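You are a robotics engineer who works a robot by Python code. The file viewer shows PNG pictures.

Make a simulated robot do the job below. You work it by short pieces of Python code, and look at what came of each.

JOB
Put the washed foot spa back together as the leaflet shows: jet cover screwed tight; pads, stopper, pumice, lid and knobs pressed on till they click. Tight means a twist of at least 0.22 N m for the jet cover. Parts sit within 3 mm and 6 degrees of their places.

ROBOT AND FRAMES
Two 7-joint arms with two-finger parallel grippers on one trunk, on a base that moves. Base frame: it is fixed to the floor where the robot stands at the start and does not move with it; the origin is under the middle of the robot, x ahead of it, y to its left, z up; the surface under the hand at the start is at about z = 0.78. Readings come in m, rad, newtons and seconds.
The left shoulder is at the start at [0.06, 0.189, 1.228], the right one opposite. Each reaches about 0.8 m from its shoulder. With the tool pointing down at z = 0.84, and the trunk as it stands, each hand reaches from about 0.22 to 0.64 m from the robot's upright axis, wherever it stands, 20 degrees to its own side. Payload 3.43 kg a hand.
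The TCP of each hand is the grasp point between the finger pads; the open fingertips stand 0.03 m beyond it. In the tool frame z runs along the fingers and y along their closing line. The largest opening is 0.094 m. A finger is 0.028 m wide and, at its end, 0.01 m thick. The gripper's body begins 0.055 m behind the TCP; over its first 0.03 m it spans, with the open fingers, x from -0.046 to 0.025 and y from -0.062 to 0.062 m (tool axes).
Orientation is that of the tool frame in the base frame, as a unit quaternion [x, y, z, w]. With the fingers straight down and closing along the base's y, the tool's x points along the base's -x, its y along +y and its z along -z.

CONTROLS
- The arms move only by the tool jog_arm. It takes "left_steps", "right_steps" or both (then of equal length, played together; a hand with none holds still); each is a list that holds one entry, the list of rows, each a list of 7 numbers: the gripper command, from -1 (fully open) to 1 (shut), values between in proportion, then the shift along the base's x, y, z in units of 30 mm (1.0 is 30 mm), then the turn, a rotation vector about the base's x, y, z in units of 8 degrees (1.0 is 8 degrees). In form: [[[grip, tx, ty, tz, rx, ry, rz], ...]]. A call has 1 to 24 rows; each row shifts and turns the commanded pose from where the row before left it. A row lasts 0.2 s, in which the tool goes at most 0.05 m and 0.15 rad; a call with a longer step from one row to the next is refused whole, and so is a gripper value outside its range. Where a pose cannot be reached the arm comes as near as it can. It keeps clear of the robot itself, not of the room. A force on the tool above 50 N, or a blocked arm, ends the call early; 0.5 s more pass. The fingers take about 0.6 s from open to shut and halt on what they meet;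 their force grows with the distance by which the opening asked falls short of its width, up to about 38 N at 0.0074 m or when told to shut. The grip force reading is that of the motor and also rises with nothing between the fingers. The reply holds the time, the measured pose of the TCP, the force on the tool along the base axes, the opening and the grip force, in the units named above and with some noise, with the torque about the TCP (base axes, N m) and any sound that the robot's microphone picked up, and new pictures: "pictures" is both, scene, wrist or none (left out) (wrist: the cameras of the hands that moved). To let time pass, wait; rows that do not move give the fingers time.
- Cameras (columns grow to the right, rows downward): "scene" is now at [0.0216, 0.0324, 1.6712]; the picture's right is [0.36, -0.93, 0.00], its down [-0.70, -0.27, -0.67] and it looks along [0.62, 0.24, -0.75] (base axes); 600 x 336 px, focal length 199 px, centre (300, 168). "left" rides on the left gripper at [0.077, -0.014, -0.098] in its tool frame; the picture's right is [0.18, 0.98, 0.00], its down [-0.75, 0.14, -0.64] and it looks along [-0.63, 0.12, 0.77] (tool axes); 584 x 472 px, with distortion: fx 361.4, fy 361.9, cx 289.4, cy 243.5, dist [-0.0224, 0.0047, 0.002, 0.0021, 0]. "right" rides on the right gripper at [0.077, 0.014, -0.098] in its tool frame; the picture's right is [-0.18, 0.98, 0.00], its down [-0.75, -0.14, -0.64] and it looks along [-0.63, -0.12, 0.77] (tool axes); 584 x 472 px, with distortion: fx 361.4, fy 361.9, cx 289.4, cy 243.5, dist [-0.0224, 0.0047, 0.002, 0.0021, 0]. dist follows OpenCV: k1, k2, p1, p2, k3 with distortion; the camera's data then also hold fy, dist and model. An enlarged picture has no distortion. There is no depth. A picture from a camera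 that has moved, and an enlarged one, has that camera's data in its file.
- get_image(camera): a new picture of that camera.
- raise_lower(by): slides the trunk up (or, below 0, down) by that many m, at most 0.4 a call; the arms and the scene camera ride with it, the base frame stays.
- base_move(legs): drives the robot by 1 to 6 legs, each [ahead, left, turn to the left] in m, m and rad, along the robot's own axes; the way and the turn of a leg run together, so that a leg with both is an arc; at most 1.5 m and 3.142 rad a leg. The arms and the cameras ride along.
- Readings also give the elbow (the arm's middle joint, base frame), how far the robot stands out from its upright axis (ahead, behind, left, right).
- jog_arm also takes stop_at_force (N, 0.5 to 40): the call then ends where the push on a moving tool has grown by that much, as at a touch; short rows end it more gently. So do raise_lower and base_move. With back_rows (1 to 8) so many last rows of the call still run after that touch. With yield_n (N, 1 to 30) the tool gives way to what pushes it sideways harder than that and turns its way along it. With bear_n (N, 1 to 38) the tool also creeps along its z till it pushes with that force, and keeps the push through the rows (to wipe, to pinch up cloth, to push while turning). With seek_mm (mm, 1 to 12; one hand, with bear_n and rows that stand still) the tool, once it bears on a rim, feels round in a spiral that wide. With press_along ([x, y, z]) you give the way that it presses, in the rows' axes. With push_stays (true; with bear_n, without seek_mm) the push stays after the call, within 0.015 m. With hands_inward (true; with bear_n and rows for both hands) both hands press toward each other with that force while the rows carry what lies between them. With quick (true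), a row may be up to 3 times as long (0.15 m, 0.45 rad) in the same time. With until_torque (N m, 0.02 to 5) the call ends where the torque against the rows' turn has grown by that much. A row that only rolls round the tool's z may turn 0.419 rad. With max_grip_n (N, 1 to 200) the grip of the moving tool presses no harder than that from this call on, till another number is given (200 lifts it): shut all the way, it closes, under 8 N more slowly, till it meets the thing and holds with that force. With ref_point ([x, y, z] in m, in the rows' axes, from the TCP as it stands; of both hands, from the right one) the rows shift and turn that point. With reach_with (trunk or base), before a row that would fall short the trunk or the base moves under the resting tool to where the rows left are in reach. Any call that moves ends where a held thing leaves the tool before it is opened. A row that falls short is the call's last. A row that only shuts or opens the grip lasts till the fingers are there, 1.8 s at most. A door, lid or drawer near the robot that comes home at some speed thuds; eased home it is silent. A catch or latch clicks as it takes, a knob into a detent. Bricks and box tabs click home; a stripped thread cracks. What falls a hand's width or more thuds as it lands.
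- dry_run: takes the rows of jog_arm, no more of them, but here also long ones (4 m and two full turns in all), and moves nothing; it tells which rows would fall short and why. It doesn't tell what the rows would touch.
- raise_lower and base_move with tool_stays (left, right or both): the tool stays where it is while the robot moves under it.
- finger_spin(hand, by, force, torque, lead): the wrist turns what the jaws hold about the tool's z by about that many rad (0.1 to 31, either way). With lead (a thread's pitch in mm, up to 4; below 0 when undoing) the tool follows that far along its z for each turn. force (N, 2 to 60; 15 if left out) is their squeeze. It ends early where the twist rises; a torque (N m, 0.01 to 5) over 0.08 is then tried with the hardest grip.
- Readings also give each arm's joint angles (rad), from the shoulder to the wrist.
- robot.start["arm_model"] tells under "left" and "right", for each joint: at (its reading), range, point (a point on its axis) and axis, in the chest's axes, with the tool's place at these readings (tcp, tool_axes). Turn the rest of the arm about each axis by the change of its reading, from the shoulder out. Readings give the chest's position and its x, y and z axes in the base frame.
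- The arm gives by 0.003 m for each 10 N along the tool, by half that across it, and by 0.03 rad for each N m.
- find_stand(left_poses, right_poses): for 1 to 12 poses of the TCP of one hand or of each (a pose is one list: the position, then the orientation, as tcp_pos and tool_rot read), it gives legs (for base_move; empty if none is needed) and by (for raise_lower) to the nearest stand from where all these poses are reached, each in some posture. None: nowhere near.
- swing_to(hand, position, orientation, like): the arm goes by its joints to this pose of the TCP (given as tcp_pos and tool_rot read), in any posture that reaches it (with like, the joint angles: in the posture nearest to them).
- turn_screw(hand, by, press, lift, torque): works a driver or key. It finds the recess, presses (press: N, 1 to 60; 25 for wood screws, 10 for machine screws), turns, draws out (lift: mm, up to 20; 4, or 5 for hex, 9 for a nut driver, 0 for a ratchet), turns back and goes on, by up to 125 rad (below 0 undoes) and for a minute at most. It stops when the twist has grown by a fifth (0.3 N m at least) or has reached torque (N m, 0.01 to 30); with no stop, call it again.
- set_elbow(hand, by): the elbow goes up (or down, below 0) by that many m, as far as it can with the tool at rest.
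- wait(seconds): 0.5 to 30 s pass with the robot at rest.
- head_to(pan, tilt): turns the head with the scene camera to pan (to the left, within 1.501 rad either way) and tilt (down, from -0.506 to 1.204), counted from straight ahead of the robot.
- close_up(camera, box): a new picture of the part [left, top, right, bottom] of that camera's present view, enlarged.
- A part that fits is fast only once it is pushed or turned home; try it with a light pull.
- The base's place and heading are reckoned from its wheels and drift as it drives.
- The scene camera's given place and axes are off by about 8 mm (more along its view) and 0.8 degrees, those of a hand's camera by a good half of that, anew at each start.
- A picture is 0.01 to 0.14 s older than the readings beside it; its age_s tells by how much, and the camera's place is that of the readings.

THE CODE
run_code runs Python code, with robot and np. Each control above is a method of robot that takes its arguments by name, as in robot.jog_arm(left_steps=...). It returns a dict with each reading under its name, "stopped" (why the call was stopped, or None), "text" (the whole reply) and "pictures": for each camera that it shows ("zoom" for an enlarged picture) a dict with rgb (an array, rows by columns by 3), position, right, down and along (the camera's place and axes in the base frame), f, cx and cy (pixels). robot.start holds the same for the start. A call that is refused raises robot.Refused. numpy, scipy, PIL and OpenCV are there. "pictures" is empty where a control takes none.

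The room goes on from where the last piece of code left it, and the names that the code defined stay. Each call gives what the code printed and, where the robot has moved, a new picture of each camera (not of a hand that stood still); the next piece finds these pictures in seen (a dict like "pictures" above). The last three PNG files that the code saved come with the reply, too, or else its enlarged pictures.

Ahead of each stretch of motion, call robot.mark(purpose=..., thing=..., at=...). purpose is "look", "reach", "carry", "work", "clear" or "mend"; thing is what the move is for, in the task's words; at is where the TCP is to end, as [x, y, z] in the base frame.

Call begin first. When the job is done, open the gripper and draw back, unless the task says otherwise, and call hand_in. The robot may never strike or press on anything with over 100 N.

Request:
begin()

```text
The code runs in /workdir/runs/start0.
time_s: 0.0
left_tcp_pos: [0.3222, 0.4326, 1.0392]
left_tool_rot: [0.0, 1.0, 0.0, -0.001]
left_force: [1.0, 0.1, -0.4]
left_wrist_torque: [-0.03, 0.01, 0.01]
left_gripper_width: 0.0941
left_finger_force: 0.0
left_joint angles: [0.75, 0.349, 0.454, 1.819, 0.0, 0.52, -0.75]
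left_elbow: [0.2018, 0.32, 1.4628]
right_tcp_pos: [0.3233, -0.1335, 1.0613]
right_tool_rot: [0.0, 1.0, -0.001, 0.0]
right_force: [-1.2, 0.2, -1.0]
right_wrist_torque: [-0.02, 0.02, 0.03]
right_gripper_width: 0.0939
right_finger_force: 0.1
right_joint angles: [-0.204, 0.131, 0.412, 2.206, 0.0, 0.393, 0.204]
right_elbow: [0.1894, -0.1609, 1.5015]
trunk travel left (down, up): [-0.8, 0.19]
robot x, y, heading: [-0.0006, 0.0004, 0.003]
stands out: [0.377, 0.23, 0.495, 0.265]
chest position: [0.0012, 0.0013, 1.2284]
chest axes: [[1.0, 0.0, -0.001], [0.0, 1.0, -0.0009], [0.001, 0.0009, 1.0]]
head pan, tilt: [0.37, 0.841]
at 0 s; pictures: scene, right, left
```

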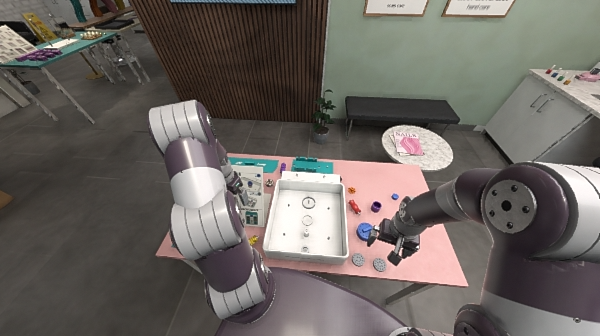

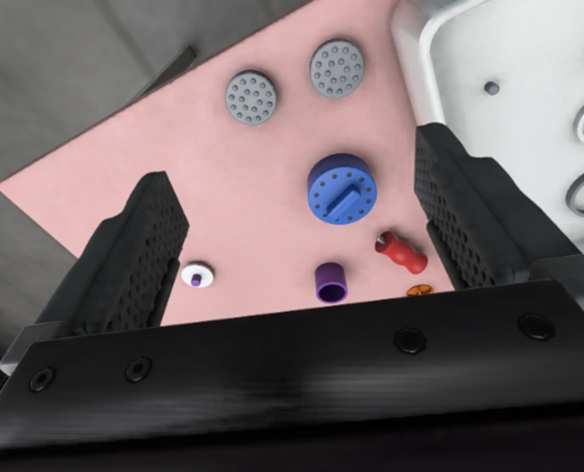

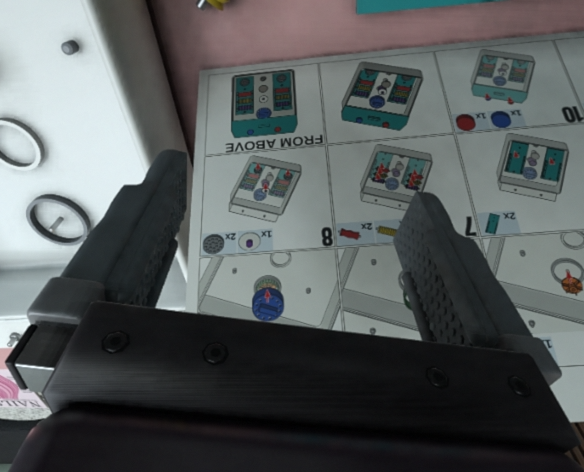

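```python
import numpy as np, cv2, json
from PIL import Image
print(robot.start.keys())
print(robot.start['text'] if 'text' in robot.start else '')
print(json.dumps(robot.start['arm_model'],default=lambda o:np.array(o).tolist()))
def save(p,name,scale=1):
    im=Image.fromarray(np.asarray(p['rgb']).astype(np.uint8))
    if scale!=1: im=im.resize((int(im.width*scale),int(im.height*scale)),Image.LANCZOS)
    im.save(name)
r=robot.close_up(camera='scene',box=[200,140,480,297])
z0=r['pictures']['zoom']; print({k:(v if k!='rgb' else v.shape) for k,v in z0.items()})
r=robot.close_up(camera='scene',box=[215,150,315,260])
z1=r['pictures']['zoom']; print({k:(v if k!='rgb' else v.shape) for k,v in z1.items()})
r=robot.close_up(camera='scene',box=[330,175,430,280])
z2=r['pictures']['zoom']
```

```text
dict_keys(['stopped', 'text', 'time_s', 'left_tcp_pos', 'left_tool_rot', 'left_force', 'left_wrist_torque', 'left_gripper_width', 'left_finger_force', 'left_joint angles', 'left_elbow', 'right_tcp_pos', 'right_tool_rot', 'right_force', 'right_wrist_torque', 'right_gripper_width', 'right_finger_force', 'right_joint angles', 'right_elbow', 'trunk travel left (down, up)', 'robot x, y, heading', 'stands out', 'chest position', 'chest axes', 'head pan, tilt', 'pictures', 'arm_model'])
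time_s: 0.0
left_tcp_pos: [0.3222, 0.4326, 1.0392]
left_tool_rot: [0.0, 1.0, 0.0, -0.001]
left_force: [1.0, 0.1, -0.4]
left_wrist_torque: [-0.03, 0.01, 0.01]
left_gripper_width: 0.0941
left_finger_force: 0.0
left_joint angles: [0.75, 0.349, 0.454, 1.819, 0.0, 0.52, -0.75]
left_elbow: [0.2018, 0.32, 1.4628]
right_tcp_pos: [0.3233, -0.1335, 1.0613]
right_tool_rot: [0.0, 1.0, -0.001, 0.0]
right_force: [-1.2, 0.2, -1.0]
right_wrist_torque: [-0.02, 0.02, 0.03]
right_gripper_width: 0.0939
right_finger_force: 0.1
right_joint angles: [-0.204, 0.131, 0.412, 2.206, 0.0, 0.393, 0.204]
right_elbow: [0.1894, -0.1609, 1.5015]
trunk travel left (down, up): [-0.8, 0.19]
robot x, y, heading: [-0.0006, 0.0004, 0.003]
stands out: [0.377, 0.23, 0.495, 0.265]
chest position: [0.0012, 0.0013, 1.2284]
chest axes: [[1.0, 0.0, -0.001], [0.0, 1.0, -0.0009], [0.001, 0.0009, 1.0]]
head pan, tilt: [0.37, 0.841]
{"left": {"at": [0.74997, 0.34994, 0.45344, 1.81793, 0.0, 0.52028, -0.74997], "range": [[-2.25147, 2.25147], [-0.31416, 2.70526], [-0.45379, 1.65806], [0.03491, 2.56563], [-2.86234, 2.86234], [-2.00713, 0.95993], [-3.00197, 3.00197]], "point": [[0.0588, 0.1878, -0.0994], [0.0587, 0.1878, 0.0006], [0.0984, 0.2247, 0.1498], [0.1995, 0.3189, 0.2353], [0.2531, 0.3688, 0.1775], [0.3202, 0.4313, 0.0181], [0.3202, 0.4313, -0.0519]], "axis": [[-0.001, -0.0009, 1.0], [-0.6816, 0.7317, -0.0001], [-0.6816, 0.7317, -0.0001], [-0.6816, 0.7317, -0.0001], [-0.3646, -0.3396, 0.867], [-0.6816, 0.7318, 0.0], [-0.0009, -0.0008, 1.0]], "slides": [false, false, false, false, false, false, false], "tcp": [0.3203, 0.4314, -0.1869], "tool_axes": [[-1.0, 0.0001, -0.0009], [0.0001, 1.0, 0.0008], [0.0009, 0.0008, -1.0]]}, "right": {"at": [-0.20438, 0.13073, 0.4126, 2.20627, -0.00017, 0.392, 0.20438], "range": [[-2.25147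, 2.25147], [-0.31416, 2.70526], [-0.45379, 1.65806], [0.03491, 2.56563], [-2.86234, 2.86234], [-2.00713, 0.95993], [-3.00197, 3.00197]], "point": [[0.0588, -0.1898, -0.0997], [0.0587, -0.1899, 0.0003], [0.0788, -0.1858, 0.1577], [0.1881, -0.1633, 0.2758], [0.252, -0.15, 0.2092], [0.3209, -0.1356, 0.0393], [0.321, -0.1355, -0.0307]], "axis": [[0.001, 0.0009, -1.0], [-0.2029, 0.9792, 0.0007], [-0.2029, 0.9792, 0.0007], [-0.2029, 0.9792, 0.0007], [0.375, 0.0783, -0.9237], [-0.203, 0.9792, 0.0006], [0.001, 0.0008, -1.0]], "slides": [false, false, false, false, false, false, false], "tcp": [0.3212, -0.1354, -0.1657], "tool_axes": [[-1.0, -0.0001, -0.001], [-0.0001, 1.0, 0.0008], [0.001, 0.0008, -1.0]]}}
{'position': array([0.0216, 0.0324, 1.6712]), 'right': array([ 3.617e-01, -9.323e-01,  4.000e-04]), 'down': array([-0.6954, -0.2702, -0.6659]), 'along': array([ 0.6209,  0.2406, -0.7461]), 'f': 425.5, 'cx': 214.4, 'cy': 59.9, 'age_s': 0.022, 'rgb': (336, 600, 3)}
{'position': array([0.0216, 0.0324, 1.6712]), 'right': array([ 3.617e-01, -9.323e-01,  4.000e-04]), 'down': array([-0.6954, -0.2702, -0.6659]), 'along': array([ 0.6209,  0.2406, -0.7461]), 'f': 607.3, 'cx': 406.9, 'cy': 55.0, 'age_s': 0.022, 'rgb': (336, 600, 3)}
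at 0 s; pictures: 002_zoom.png, 003_zoom.png, 004_zoom.png
```

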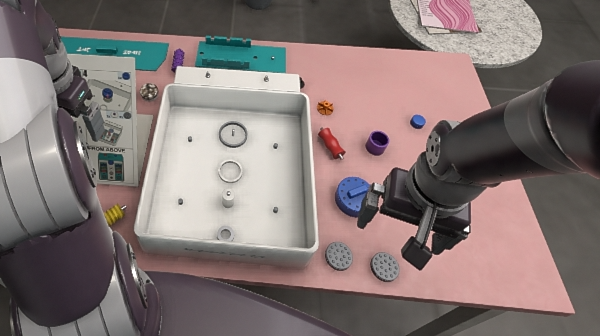

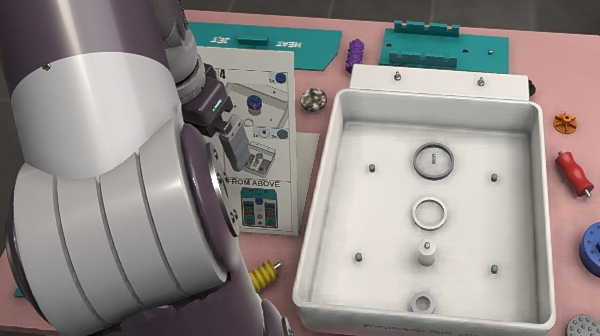

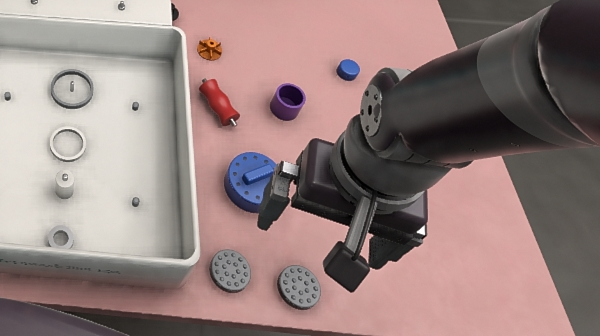

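```python
def zoom(cam,box,name=None,rot=0,scale=1):
    r=robot.close_up(camera=cam,box=box)
    p=r['pictures']['zoom']
    if name:
        im=Image.fromarray(np.asarray(p['rgb']).astype(np.uint8))
        if rot: im=im.rotate(rot,expand=True)
        if scale!=1: im=im.resize((int(im.width*scale),int(im.height*scale)),Image.LANCZOS)
        im.save(name)
    return p
zoom('left',[190,30,584,350],'a.png',180,2)
zoom('left',[195,50,345,170],'b.png',180,1.5)
zoom('left',[320,40,470,160],'c.png',180,1.5)
```

```text
at 0 s; pictures: a.png, b.png, c.png
```

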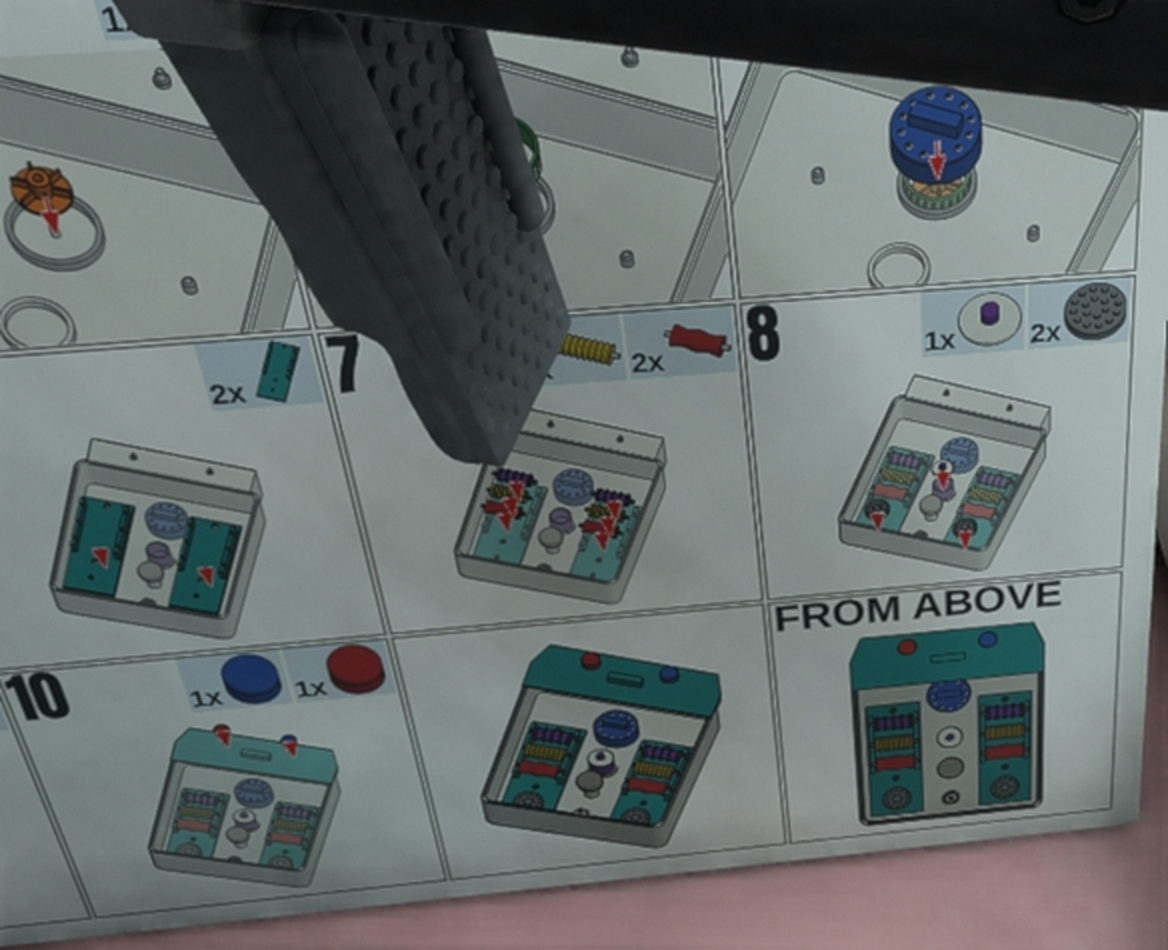

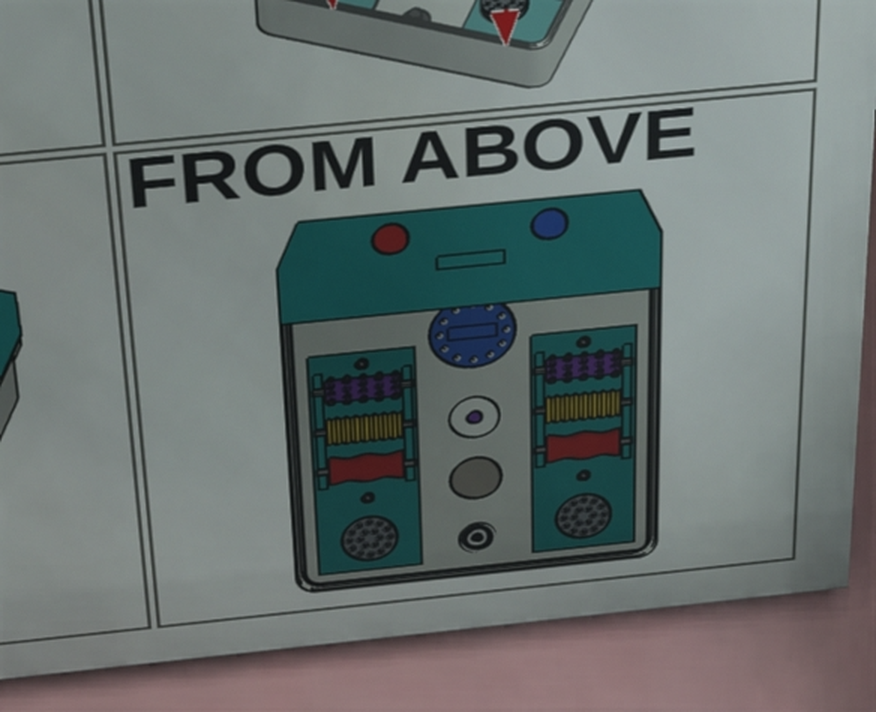

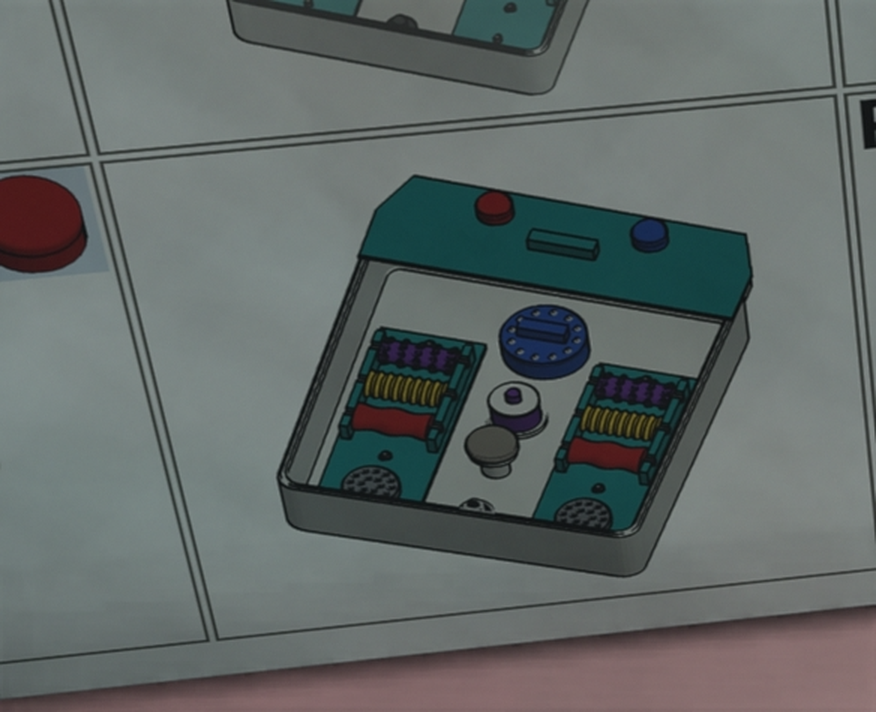

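```python
zoom('left',[184,0,584,236],'a.png',180,1.5)
zoom('left',[434,180,584,440],'b.png',180,1.5)
zoom('left',[0,0,250,360],'c.png',180,1.5)
```

```text
at 0 s; pictures: a.png, b.png, c.png
```

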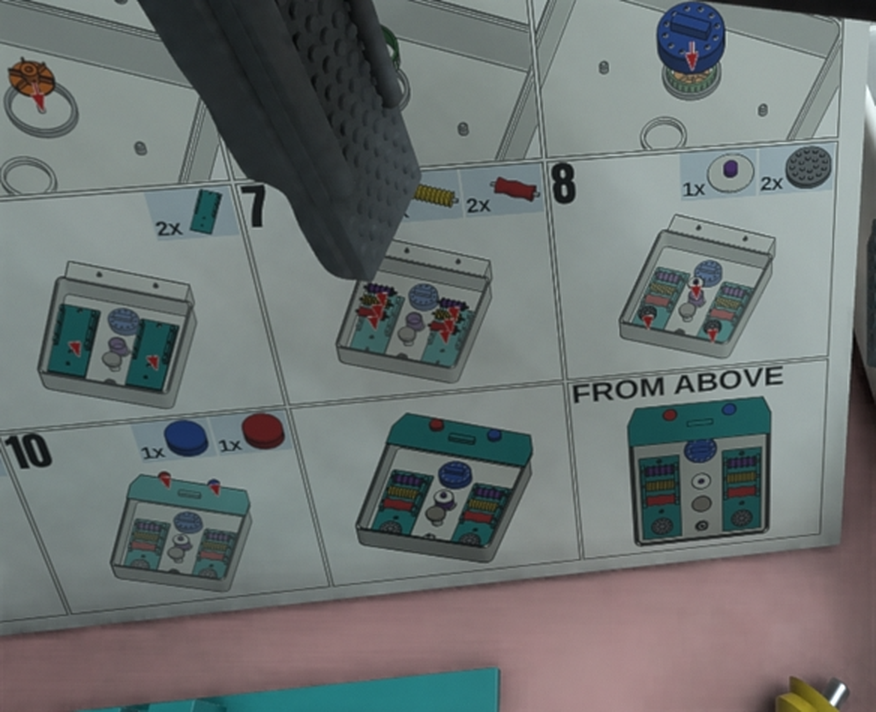

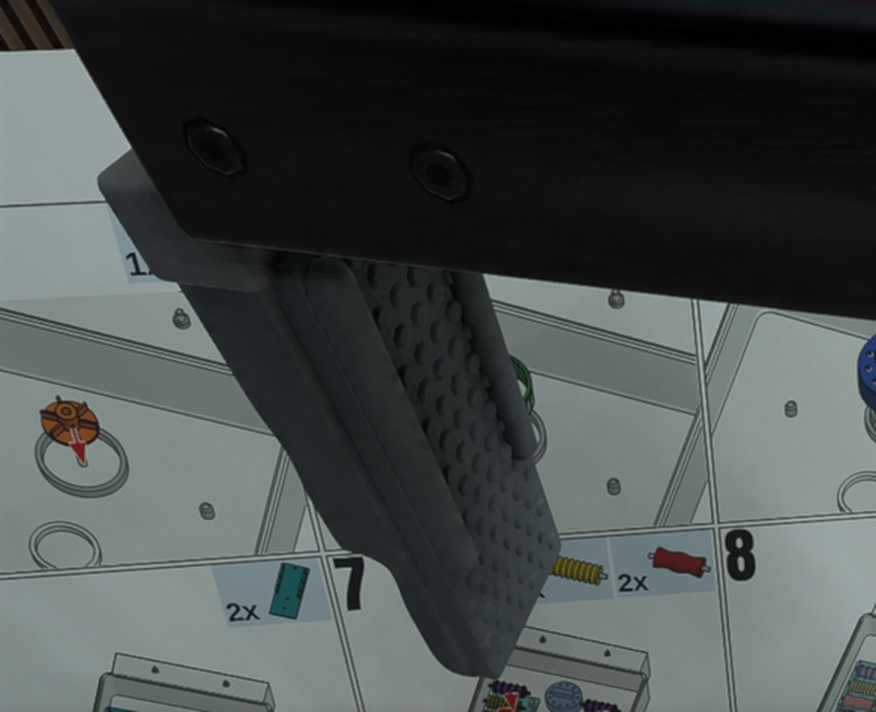

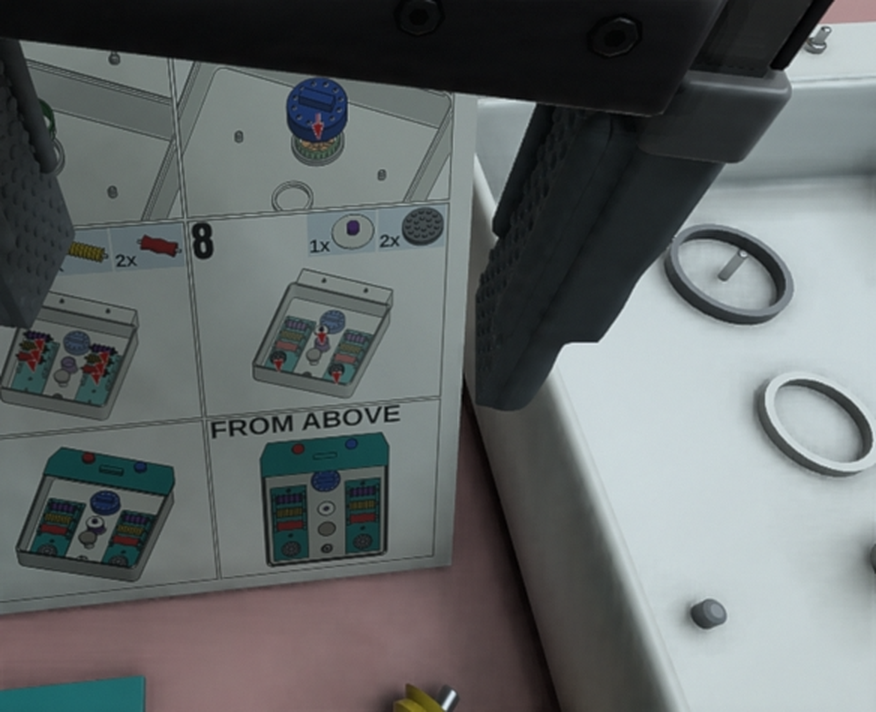

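```python
zoom('right',[160,20,460,320],'a.png',180,1.5)
zoom('scene',[140,145,300,280],'b.png',0,2)
zoom('scene',[260,150,360,206],'c.png',0,2)
```

```text
at 0 s; pictures: a.png, b.png, c.png
```

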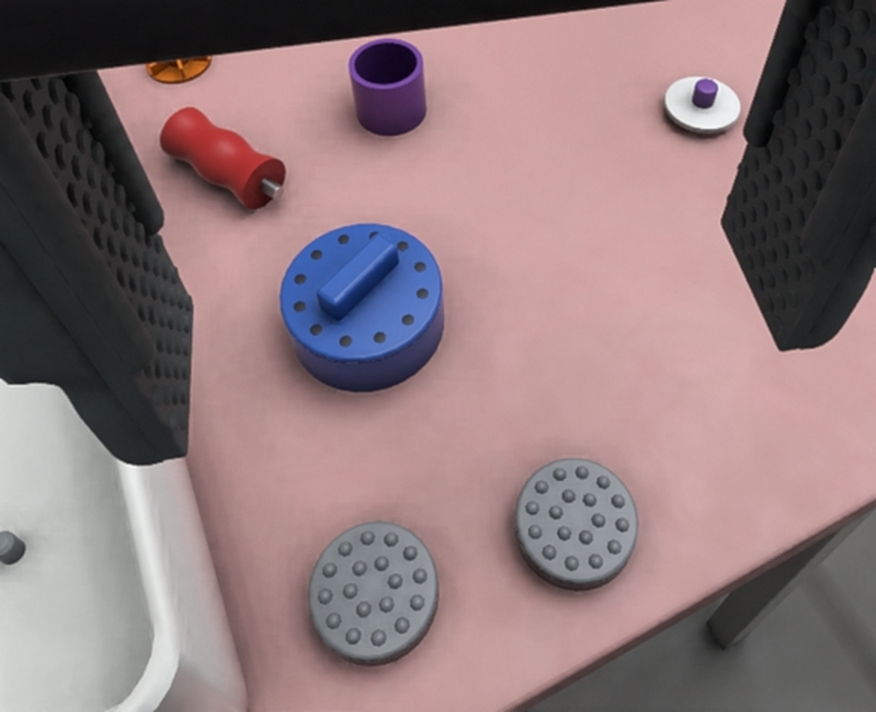

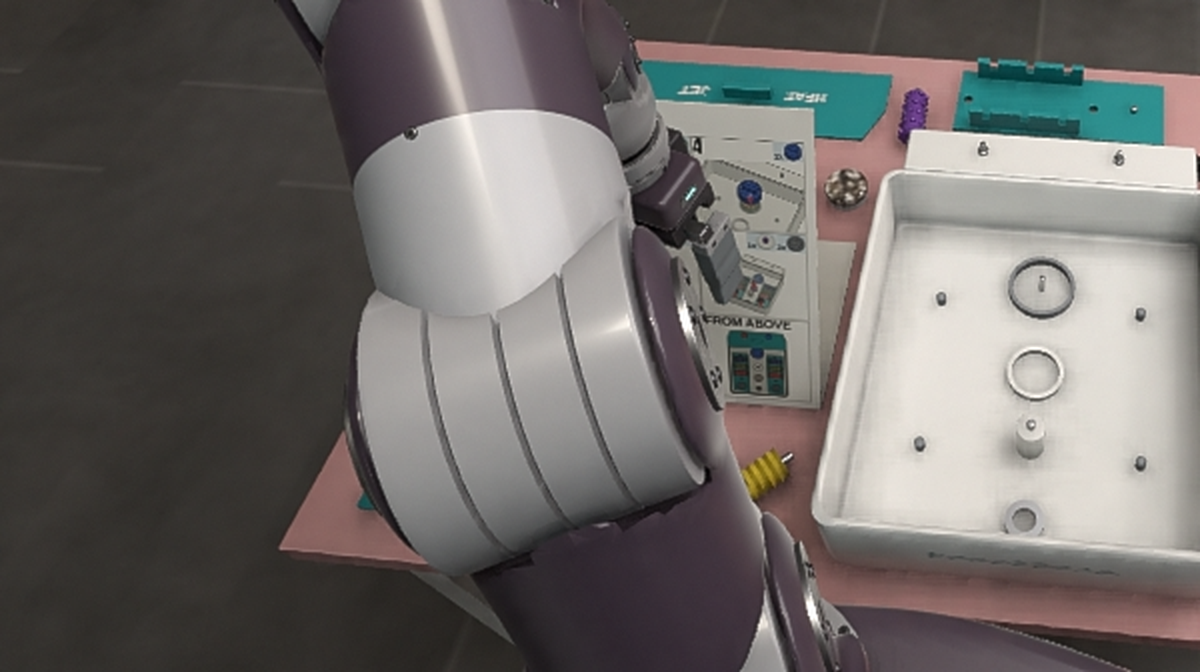

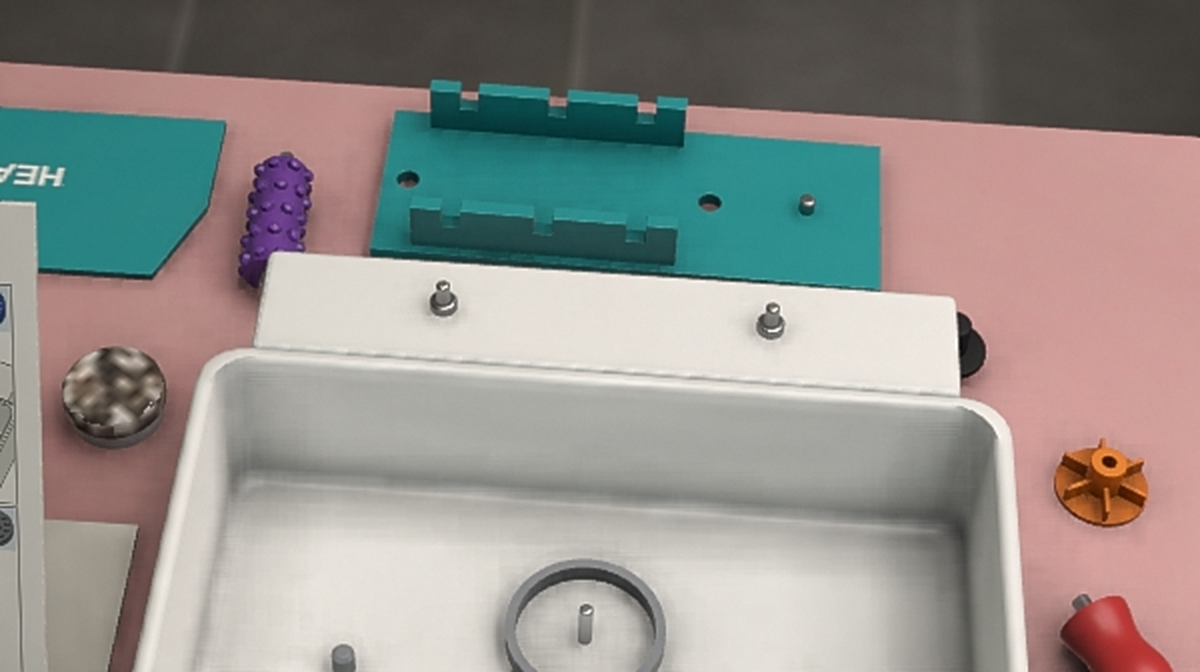

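```python
from scipy.spatial.transform import Rotation as Rot
np.set_printoptions(precision=4,suppress=True,linewidth=150)
def ray(p,u,v):
    if 'dist' in p and p['dist'] is not None and np.any(np.array(p['dist'])!=0):
        K=np.array([[p['f'],0,p['cx']],[0,p.get('fy',p['f']),p['cy']],[0,0,1.]])
        x,y=cv2.undistortPoints(np.array([[[u,v]]],float),K,np.array(p['dist'],float))[0,0]
    else:
        x=(u-p['cx'])/p['f']; y=(v-p['cy'])/p.get('fy',p['f'])
    d=np.array(p['along'])+x*np.array(p['right'])+y*np.array(p['down'])
    return np.array(p['position'],float),d/np.linalg.norm(d)
def hit(p,u,v,z):
    o,d=ray(p,u,v); return o+d*(z-o[2])/d[2]
def proj(p,X):
    X=np.atleast_2d(np.array(X,float))-np.array(p['position'])
    c=np.stack([X@np.array(p['right']),X@np.array(p['down']),X@np.array(p['along'])],1)
    if 'dist' in p and p['dist'] is not None and np.any(np.array(p['dist'])!=0):
        K=np.array([[p['f'],0,p['cx']],[0,p.get('fy',p['f']),p['cy']],[0,0,1.]])
        return cv2.projectPoints(c,np.zeros(3),np.zeros(3),K,np.array(p['dist'],float))[0][:,0]
    return np.stack([p['cx']+p['f']*c[:,0]/c[:,2],p['cy']+p.get('fy',p['f'])*c[:,1]/c[:,2]],1)
def tri(obs):
    A=np.zeros((3,3));b=np.zeros(3);rs=[]
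    for p,u,v in obs:
        o,d=ray(p,u,v);M=np.eye(3)-np.outer(d,d);A+=M;b+=M@o;rs.append((o,M))
    X=np.linalg.solve(A,b)
    return X,[round(float(np.linalg.norm(M@(X-o))),4) for o,M in rs]
S0=robot.start['pictures']['scene'];R0=robot.start['pictures']['right'];L0=robot.start['pictures']['left']
print({k:(v if k!='rgb' else v.shape) for k,v in R0.items()})
print({k:(v if k!='rgb' else v.shape) for k,v in L0.items()})
for n,(u,v),z in [('jetpin',(233,135),.79),('basketring',(230,170),.79),('pumpost',(228,205),.79),('drain',(226,234),.79),('pegFL',(190,140),.79),('pegFR',(275,147),.79),('pegNL',(180,203),.79),('pegNR',(275,211),.79),
 ('impeller',(325,107),.785),('red',(331,143),.79),('basket',(377,146),.79),('blueknob',(418,122),.785),('cover',(353,196),.80),('pad1',(339,255),.79),('pad2',(385,265),.79),('pumice',(149,91),.80),('purple',(178,60),.79),('plate',(240,55),.785),('yellow',(115,214),.79),('stopper',(301,82),.79),
 ('tableNR',(574,313),.78),('tableFR',(470,55),.78),('tubNL',(136,236),.87),('tubNR',(318,253),.87),('tubFL',(165,83),.87),('tubFR',(308,93),.87),('leafBR',(138,186),.78)]:
    print(n,hit(z0,u,v,z))
print(tri([(z0,339,255),(R0,337,67)]),tri([(z0,385,265),(R0,251,96)]),tri([(z0,377,138),(R0,332,292)]),tri([(z0,275,208),(R0,491,88)]))
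print(tri([(z0,180,200),(L0,70,47)]),tri([(z0,233,130),(L0,49,228)]))
```

```text
{'position': array([ 0.2474, -0.1189,  1.1593]), 'right': array([ 0.1844,  0.9828, -0.0008]), 'down': array([ 0.7541, -0.1409,  0.6414]), 'along': array([ 0.6303, -0.1188, -0.7672]), 'f': 361.4, 'cx': 289.4, 'cy': 243.5, 'fy': 361.9, 'dist': array([-0.0224,  0.0047,  0.002 ,  0.0021,  0.    ]), 'model': 'radial', 'age_s': 0.018, 'rgb': (472, 584, 3)}
{'position': array([0.2454, 0.4194, 1.1384]), 'right': array([-0.1844,  0.9828, -0.0014]), 'down': array([0.7534, 0.1423, 0.6419]), 'along': array([ 0.6311,  0.1173, -0.7668]), 'f': 361.4, 'cx': 289.4, 'cy': 243.5, 'fy': 361.9, 'dist': array([-0.0224,  0.0047,  0.002 ,  0.0021,  0.    ]), 'model': 'radial', 'age_s': 0.036, 'rgb': (472, 584, 3)}
jetpin [0.546  0.1877 0.79  ]
basketring [0.4574 0.1634 0.79  ]
pumpost [0.3796 0.1398 0.79  ]
drain [0.3211 0.1229 0.79  ]
pegFL [0.4961 0.2783 0.79  ]
pegFR [0.551  0.0848 0.79  ]
pegNL [0.3466 0.2369 0.79  ]
pegNR [0.4032 0.043  0.79  ]
impeller [ 0.7113 -0.0018  0.785 ]
red [ 0.6092 -0.0356  0.79  ]
basket [ 0.6404 -0.138   0.79  ]
blueknob [ 0.7495 -0.2251  0.785 ]
cover [ 0.4906 -0.1034  0.8   ]
pad1 [ 0.3636 -0.0986  0.79  ]
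pad2 [ 0.3773 -0.1852  0.79  ]
pumice [0.5855 0.4315 0.8   ]
purple [0.718  0.4106 0.79  ]
plate [0.8025 0.2576 0.785 ]
yellow [0.2756 0.3542 0.79  ]
stopper [0.7648 0.074  0.79  ]
tableNR [ 0.4219 -0.5202  0.78  ]
tableFR [ 1.0432 -0.3495  0.78  ]
tubNL [0.2305 0.2681 0.87  ]
tubNR [ 0.3223 -0.0509  0.87  ]
tubFL [0.5758 0.3746 0.87  ]
tubFR [0.6707 0.047  0.87  ]
leafBR [0.3521 0.3421 0.78  ]
(array([ 0.3347, -0.0927,  0.8487]), [0.0064, 0.0064]) (array([ 0.3134, -0.1508,  0.9422]), [0.0041, 0.0041]) (array([ 0.6652, -0.1337,  0.7835]), [0.0032, 0.0032]) (array([0.3872, 0.0435, 0.8208]), [0.008, 0.008])
(array([0.3507, 0.2402, 0.7877]), [0.0027, 0.0027]) (array([0.548 , 0.189 , 0.8068]), [0.0009, 0.0009])
at 0 s; pictures: none, as the robot has not moved
```

```python
zl=zoom('scene',[225,155,325,235],'a.png',0,2)
def crop(p,box,name,scale=3,grid=None):
    im=Image.fromarray(np.asarray(p['rgb']).astype(np.uint8)).crop(box)
    im=im.resize((im.width*scale,im.height*scale),Image.LANCZOS); im.save(name)
crop(L0,(150,40,400,320),'b.png',4)
print({k:(v if k!='rgb' else v.shape) for k,v in zl.items()})
for T in [[0.8025,0.2576,0.81],[0.7113,-0.0018,0.81],[0.32,0.123,0.82]]:
  for h in ['left','right']:
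    print(h,T,robot.find_stand(**{h+'_poses':[T+[0,1,0,0]]})['text'])
```

```text
{'position': array([0.0216, 0.0324, 1.6712]), 'right': array([ 0.3617, -0.9323,  0.0004]), 'down': array([-0.6954, -0.2702, -0.6659]), 'along': array([ 0.6209,  0.2406, -0.7461]), 'f': 835.0, 'cx': 405.0, 'cy': 54.6, 'age_s': 0.022, 'rgb': (336, 600, 3)}
left [0.8025, 0.2576, 0.81] legs: [[0.3, 0.0, 0.0]]
by: -0.1
right [0.8025, 0.2576, 0.81] legs: [[0.225, 0.225, 0.0], [0.0, 0.0, 0.524]]
by: -0.1
left [0.7113, -0.0018, 0.81] legs: [[0.225, -0.075, 0.0]]
by: -0.1
right [0.7113, -0.0018, 0.81] legs: [[0.225, 0.075, 0.0]]
by: -0.1
left [0.32, 0.123, 0.82] legs: []
by: 0.0
right [0.32, 0.123, 0.82] legs: []
by: 0.0
at 0 s; pictures: scene, a.png, b.png
```

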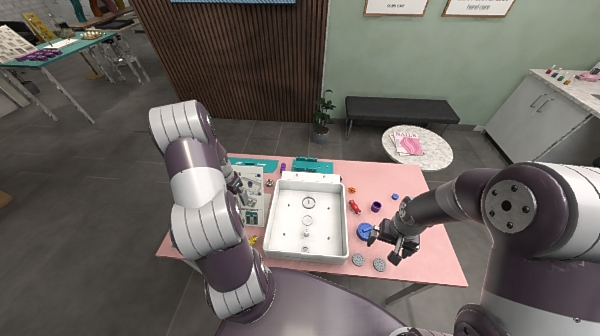

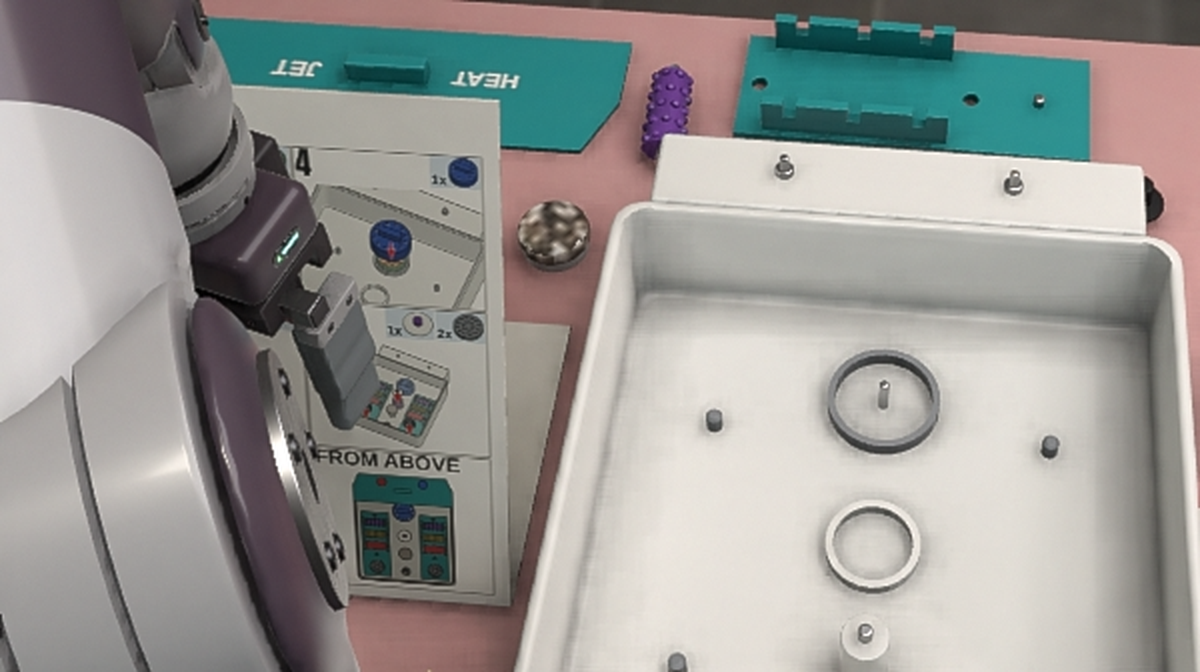

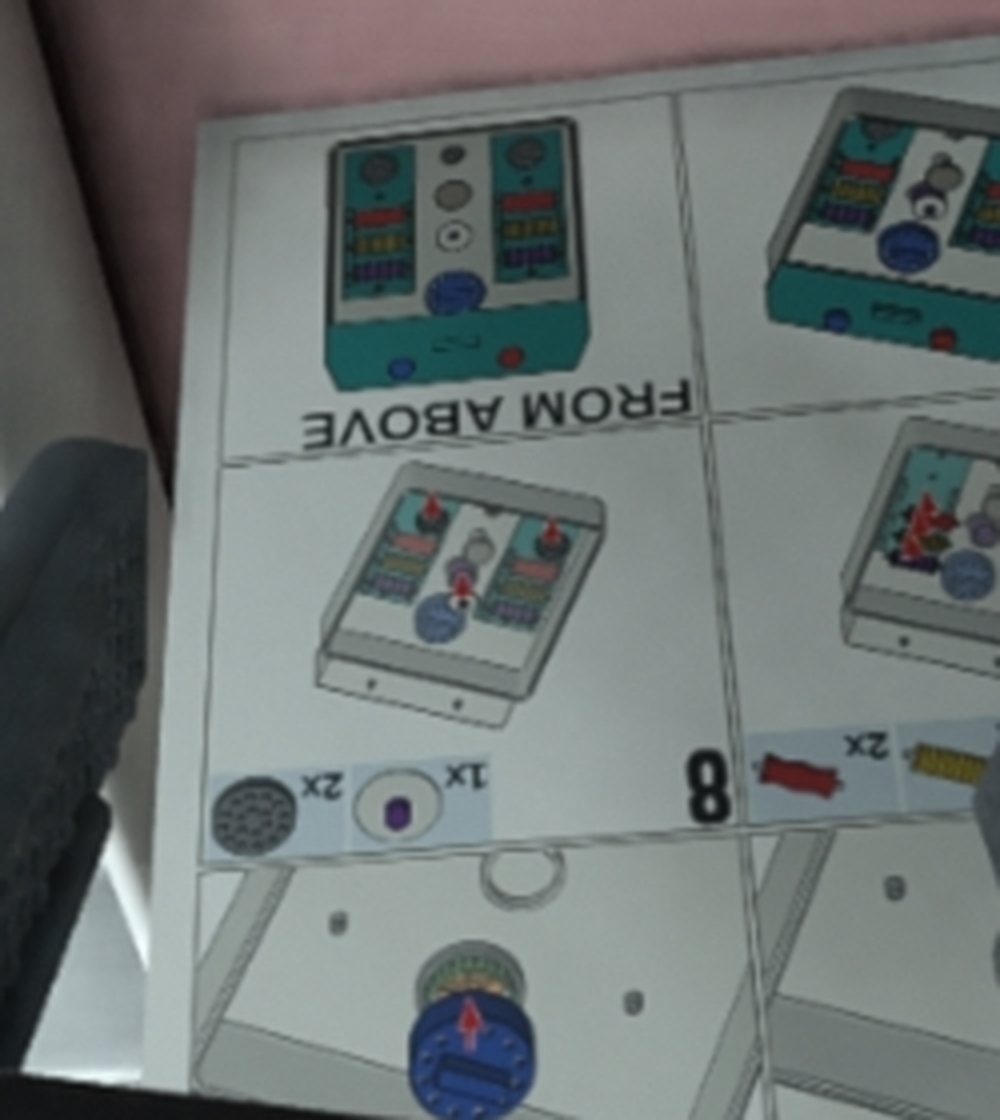

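```python
def Lc(u,v): return (L0,150+u/4,40+v/4)
def Z(u,v): return (zl,u/2,v/2)
pts=[]
for a,b in [(Lc(199,123),Z(510,605)),(Lc(222,466),Z(490,458)),(Lc(200,868),Z(486,311)),(Lc(470,1060),Z(390,238)),(Lc(400,368),Z(423,485)),(Lc(396,812),Z(417,321))]:
    X,e=tri([a,b]);print(X,e);pts.append(X)
pts=np.array(pts)
# top right corner lies on the right edge's line
d=pts[2]-pts[1]; d/=np.linalg.norm(d)
o,r_=ray(zl,250,50)
A=np.stack([d,-r_],1); t=np.linalg.lstsq(A,o-pts[0],rcond=None)[0]; print('top',pts[0]+t[0]*d,o+t[1]*r_,d)
print(robot.dry_run(right_steps=[[[-1,13,4.4,-7.5,0,0,0]]])['text'])
print(robot.dry_run(right_steps=[[[-1,10,2,-7.5,0,0,0]]])['text'])
```

```text
[0.3577 0.3493 0.7591] [0.0016, 0.0016]
[0.4028 0.3723 0.8423] [0.0006, 0.0006]
[0.4442 0.3841 0.9264] [0.002, 0.002]
[0.4475 0.4391 0.9625] [0.0032, 0.0032]
[0.3828 0.408  0.8209] [0.0001, 0.0001]
[0.4302 0.4205 0.9173] [0.0023, 0.0023]
top [0.4954 0.3887 1.0388] [0.4968 0.3862 1.0385] [0.4381 0.1253 0.8901]
right hand would fall short: row 1 (row 1: joint 6 at its end (1 is at the shoulder); short by 0.131 m and 0.0 rad; no clear posture reaches the last pose from here; it does with the base 0.2 m ahead and 0.0 to the left; with reach_with the robot looks for a place from which the rows are in reach)
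right hand would fall short: row 1 (row 1: joint 6 at its end (1 is at the shoulder); short by 0.018 m and 0.0 rad; no clear posture reaches the last pose from here; it does with the base 0.1 m ahead and 0.0 to the left; it does with the tool turned by [0.367, -0.367, 0.0] rad about the base axes; with reach_with the robot looks for a place from which the rows are in reach)
at 0 s; pictures: scene
```

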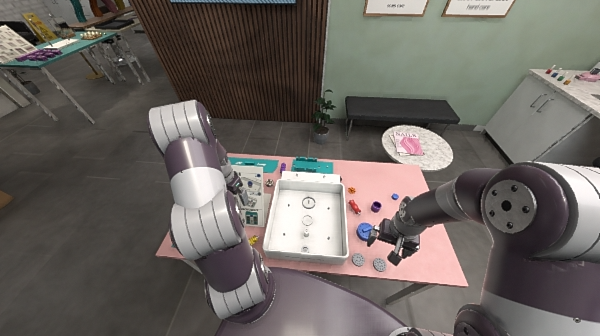

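```python
RD=Rot.from_quat([0,1,0,0])
def yawR(deg): return Rot.from_euler('z',deg,degrees=True)*RD
ST={'last':robot.start}
GRIP={'left':-1.0,'right':-1.0}
LOG=[]
def upd(r):
    if 'left_tcp_pos' in r or 'right_tcp_pos' in r:
        d=dict(ST['last']); d.update(r); ST['last']=d
    LOG.append(r.get('text'))
    return r
def pose(h):
    r=ST['last']; return np.array(r[h+'_tcp_pos'],float),Rot.from_quat(r[h+'_tool_rot'])
def gcmd(w): return float(np.clip(1-2*w/0.094,-1,1))
def plan(p0,R0_,wps,g0,vmax=0.04,wmax=0.13,ease=True,nmin=1):
    """wps: list of (pos,Rot or None,grip or None); returns rows along a rounded path"""
    P=[np.array(p0,float)];RR=[R0_];G=[g0]
    for w in wps:
        P.append(np.array(w[0],float) if w[0] is not None else P[-1]); RR.append(w[1] if len(w)>1 and w[1] is not None else RR[-1]); G.append(w[2] if len(w)>2 and w[2] is not None else G[-1])
    seg=[max(np.linalg.norm(P[i+1]-P[i])/vmax,(RR[i+1]*RR[i].inv()).magnitude()/wmax,1e-6) for i in range(len(P)-1)]
    S=np.r_[0,np.cumsum(seg)];T=S[-1]
    if ease and T>1.2:
        n=max(int(np.ceil(T+1.0)),nmin,3); w=np.ones(n); w[0]=0.6; w[-1]=0.4
    else:
        n=max(int(np.ceil(T)),nmin,1); w=np.ones(n)
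    s=np.r_[0,np.cumsum(w)]/w.sum()*T
    def at(t):
        i=min(max(np.searchsorted(S,t,side='right')-1,0),len(seg)-1); a=min(1,(t-S[i])/seg[i])
        return P[i]+a*(P[i+1]-P[i]),Rot.from_rotvec(a*(RR[i+1]*RR[i].inv()).as_rotvec())*RR[i],G[i]+a*(G[i+1]-G[i])
    rows=[];pp,Rp,_=at(0)
    for t in s[1:]:
        p,R,g=at(t)
        rows.append([float(np.clip(g,-1,1))]+list(map(float,(p-pp)/0.03))+list(map(float,np.degrees((R*Rp.inv()).as_rotvec())/8)))
        pp,Rp=p,R
    return rows
def brief(r,h):
    p=np.array(r[h+'_tcp_pos']);R=Rot.from_quat(r[h+'_tool_rot']);e=(R*RD.inv()).as_euler('ZYX',degrees=True)
    extra=[l for l in r['text'].split('\n') if not any(l.startswith(k) for k in ['time_s','left_','right_','trunk','robot x','stands','chest','head pan','at '])]
    print(f"[{r['time_s']:.1f}] {h} p={p} ypr={np.round(e,1)} F={r[h+'_force']} T={r[h+'_wrist_torque']} w={r[h+'_gripper_width']} ff={r[h+'_finger_force']} stop={r['stopped']}",' | '.join(extra))
def jog(h,rows,**kw):
    r=None
    for i in range(0,len(rows),24):
        r=upd(robot.jog_arm(**{h+'_steps':[rows[i:i+24]]},**kw)); GRIP[h]=rows[min(i+24,len(rows))-1][0]
        if r['stopped']: break
    brief(r,h); return r
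def go(h,wps,vmax=0.04,wmax=0.13,dry=False,nmin=1,**kw):
    p,R=pose(h); rows=plan(p,R,wps,GRIP[h],vmax,wmax,nmin=nmin)
    if dry:
        print(len(rows),robot.dry_run(**{h+'_steps':[rows[:24]]})['text']); return
    return jog(h,rows,**kw)
PICS={}
def snap(cam,key):
    r=robot.get_image(camera=cam); p=r['pictures'][cam]; p=dict(p)
    if cam!='scene':
        p['tp'],p['tR']=pose(cam)
    p['cam']=cam;p['base']=np.array(ST['last']['robot x, y, heading']);PICS[key]=p; return p
for k,p,c in [('L0',L0,'left'),('R0',R0,'right')]:
    p=dict(p);p['tp'],p['tR']=pose(c);p['cam']=c;p['base']=np.array(ST['last']['robot x, y, heading']);PICS[k]=p
go('left',[([0.15,0.57,1.14],yawR(0))],dry=True)
robot.mark(purpose='look',thing='leaflet and the parts on the left',at=[0.15,0.57,1.14])
r=go('left',[([0.15,0.57,1.14],yawR(0))])
print(r['text'])
snap('left','L1');snap('scene','S1')
```

```text
8 every row is in reach
[2.6] left p=[0.1489 0.571  1.1415] ypr=[0.  0.1 0. ] F=[0.3, 0.6, 0.0] T=[0.0, 0.01, 0.04] w=0.0941 ff=0.1 stop=None left joints allow a turn about the tool's z of: [1.571, -4.363]
time_s: 2.6
left_tcp_pos: [0.1489, 0.571, 1.1415]
left_tool_rot: [0.0, 1.0, 0.0, -0.001]
left_force: [0.3, 0.6, 0.0]
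left_wrist_torque: [0.0, 0.01, 0.04]
left_gripper_width: 0.0941
left_finger_force: 0.1
left_joint angles: [1.342, 0.29, 0.288, 1.691, -0.002, 0.873, -1.34]
left_elbow: [0.0954, 0.3458, 1.4944]
right_tcp_pos: [0.3228, -0.1335, 1.0613]
right_tool_rot: [0.0, 1.0, -0.001, 0.0]
right_force: [-0.8, 0.1, -0.2]
right_wrist_torque: [0.0, -0.01, 0.01]
right_gripper_width: 0.0939
right_finger_force: 0.1
right_joint angles: [-0.202, 0.133, 0.414, 2.206, -0.002, 0.393, 0.204]
right_elbow: [0.1894, -0.1609, 1.5015]
left joints allow a turn about the tool's z of: [1.571, -4.363]
trunk travel left (down, up): [-0.8, 0.19]
robot x, y, heading: [-0.0006, 0.0004, 0.003]
stands out: [0.371, 0.23, 0.632, 0.265]
chest position: [0.0015, 0.0016, 1.2264]
chest axes: [[1.0, 0.0, -0.0004], [0.0, 1.0, -0.0012], [0.0004, 0.0012, 1.0]]
head pan, tilt: [0.37, 0.841]
at 3 s; pictures: scene, left
```

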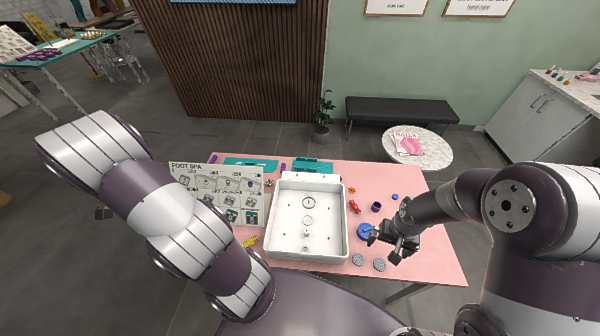

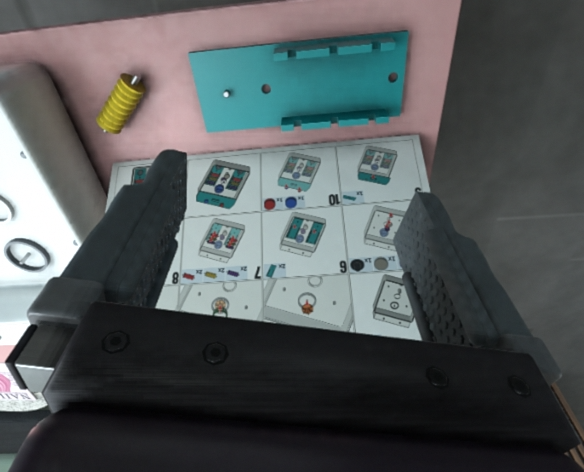

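```python
zoom('scene',[165,145,285,230],'a.png',0,2)
zoom('left',[300,130,460,330],'b.png',180,2)
L1z=zoom('left',[80,0,440,200],'c.png',180,2)
```

```text
at 3 s; pictures: a.png, b.png, c.png
```

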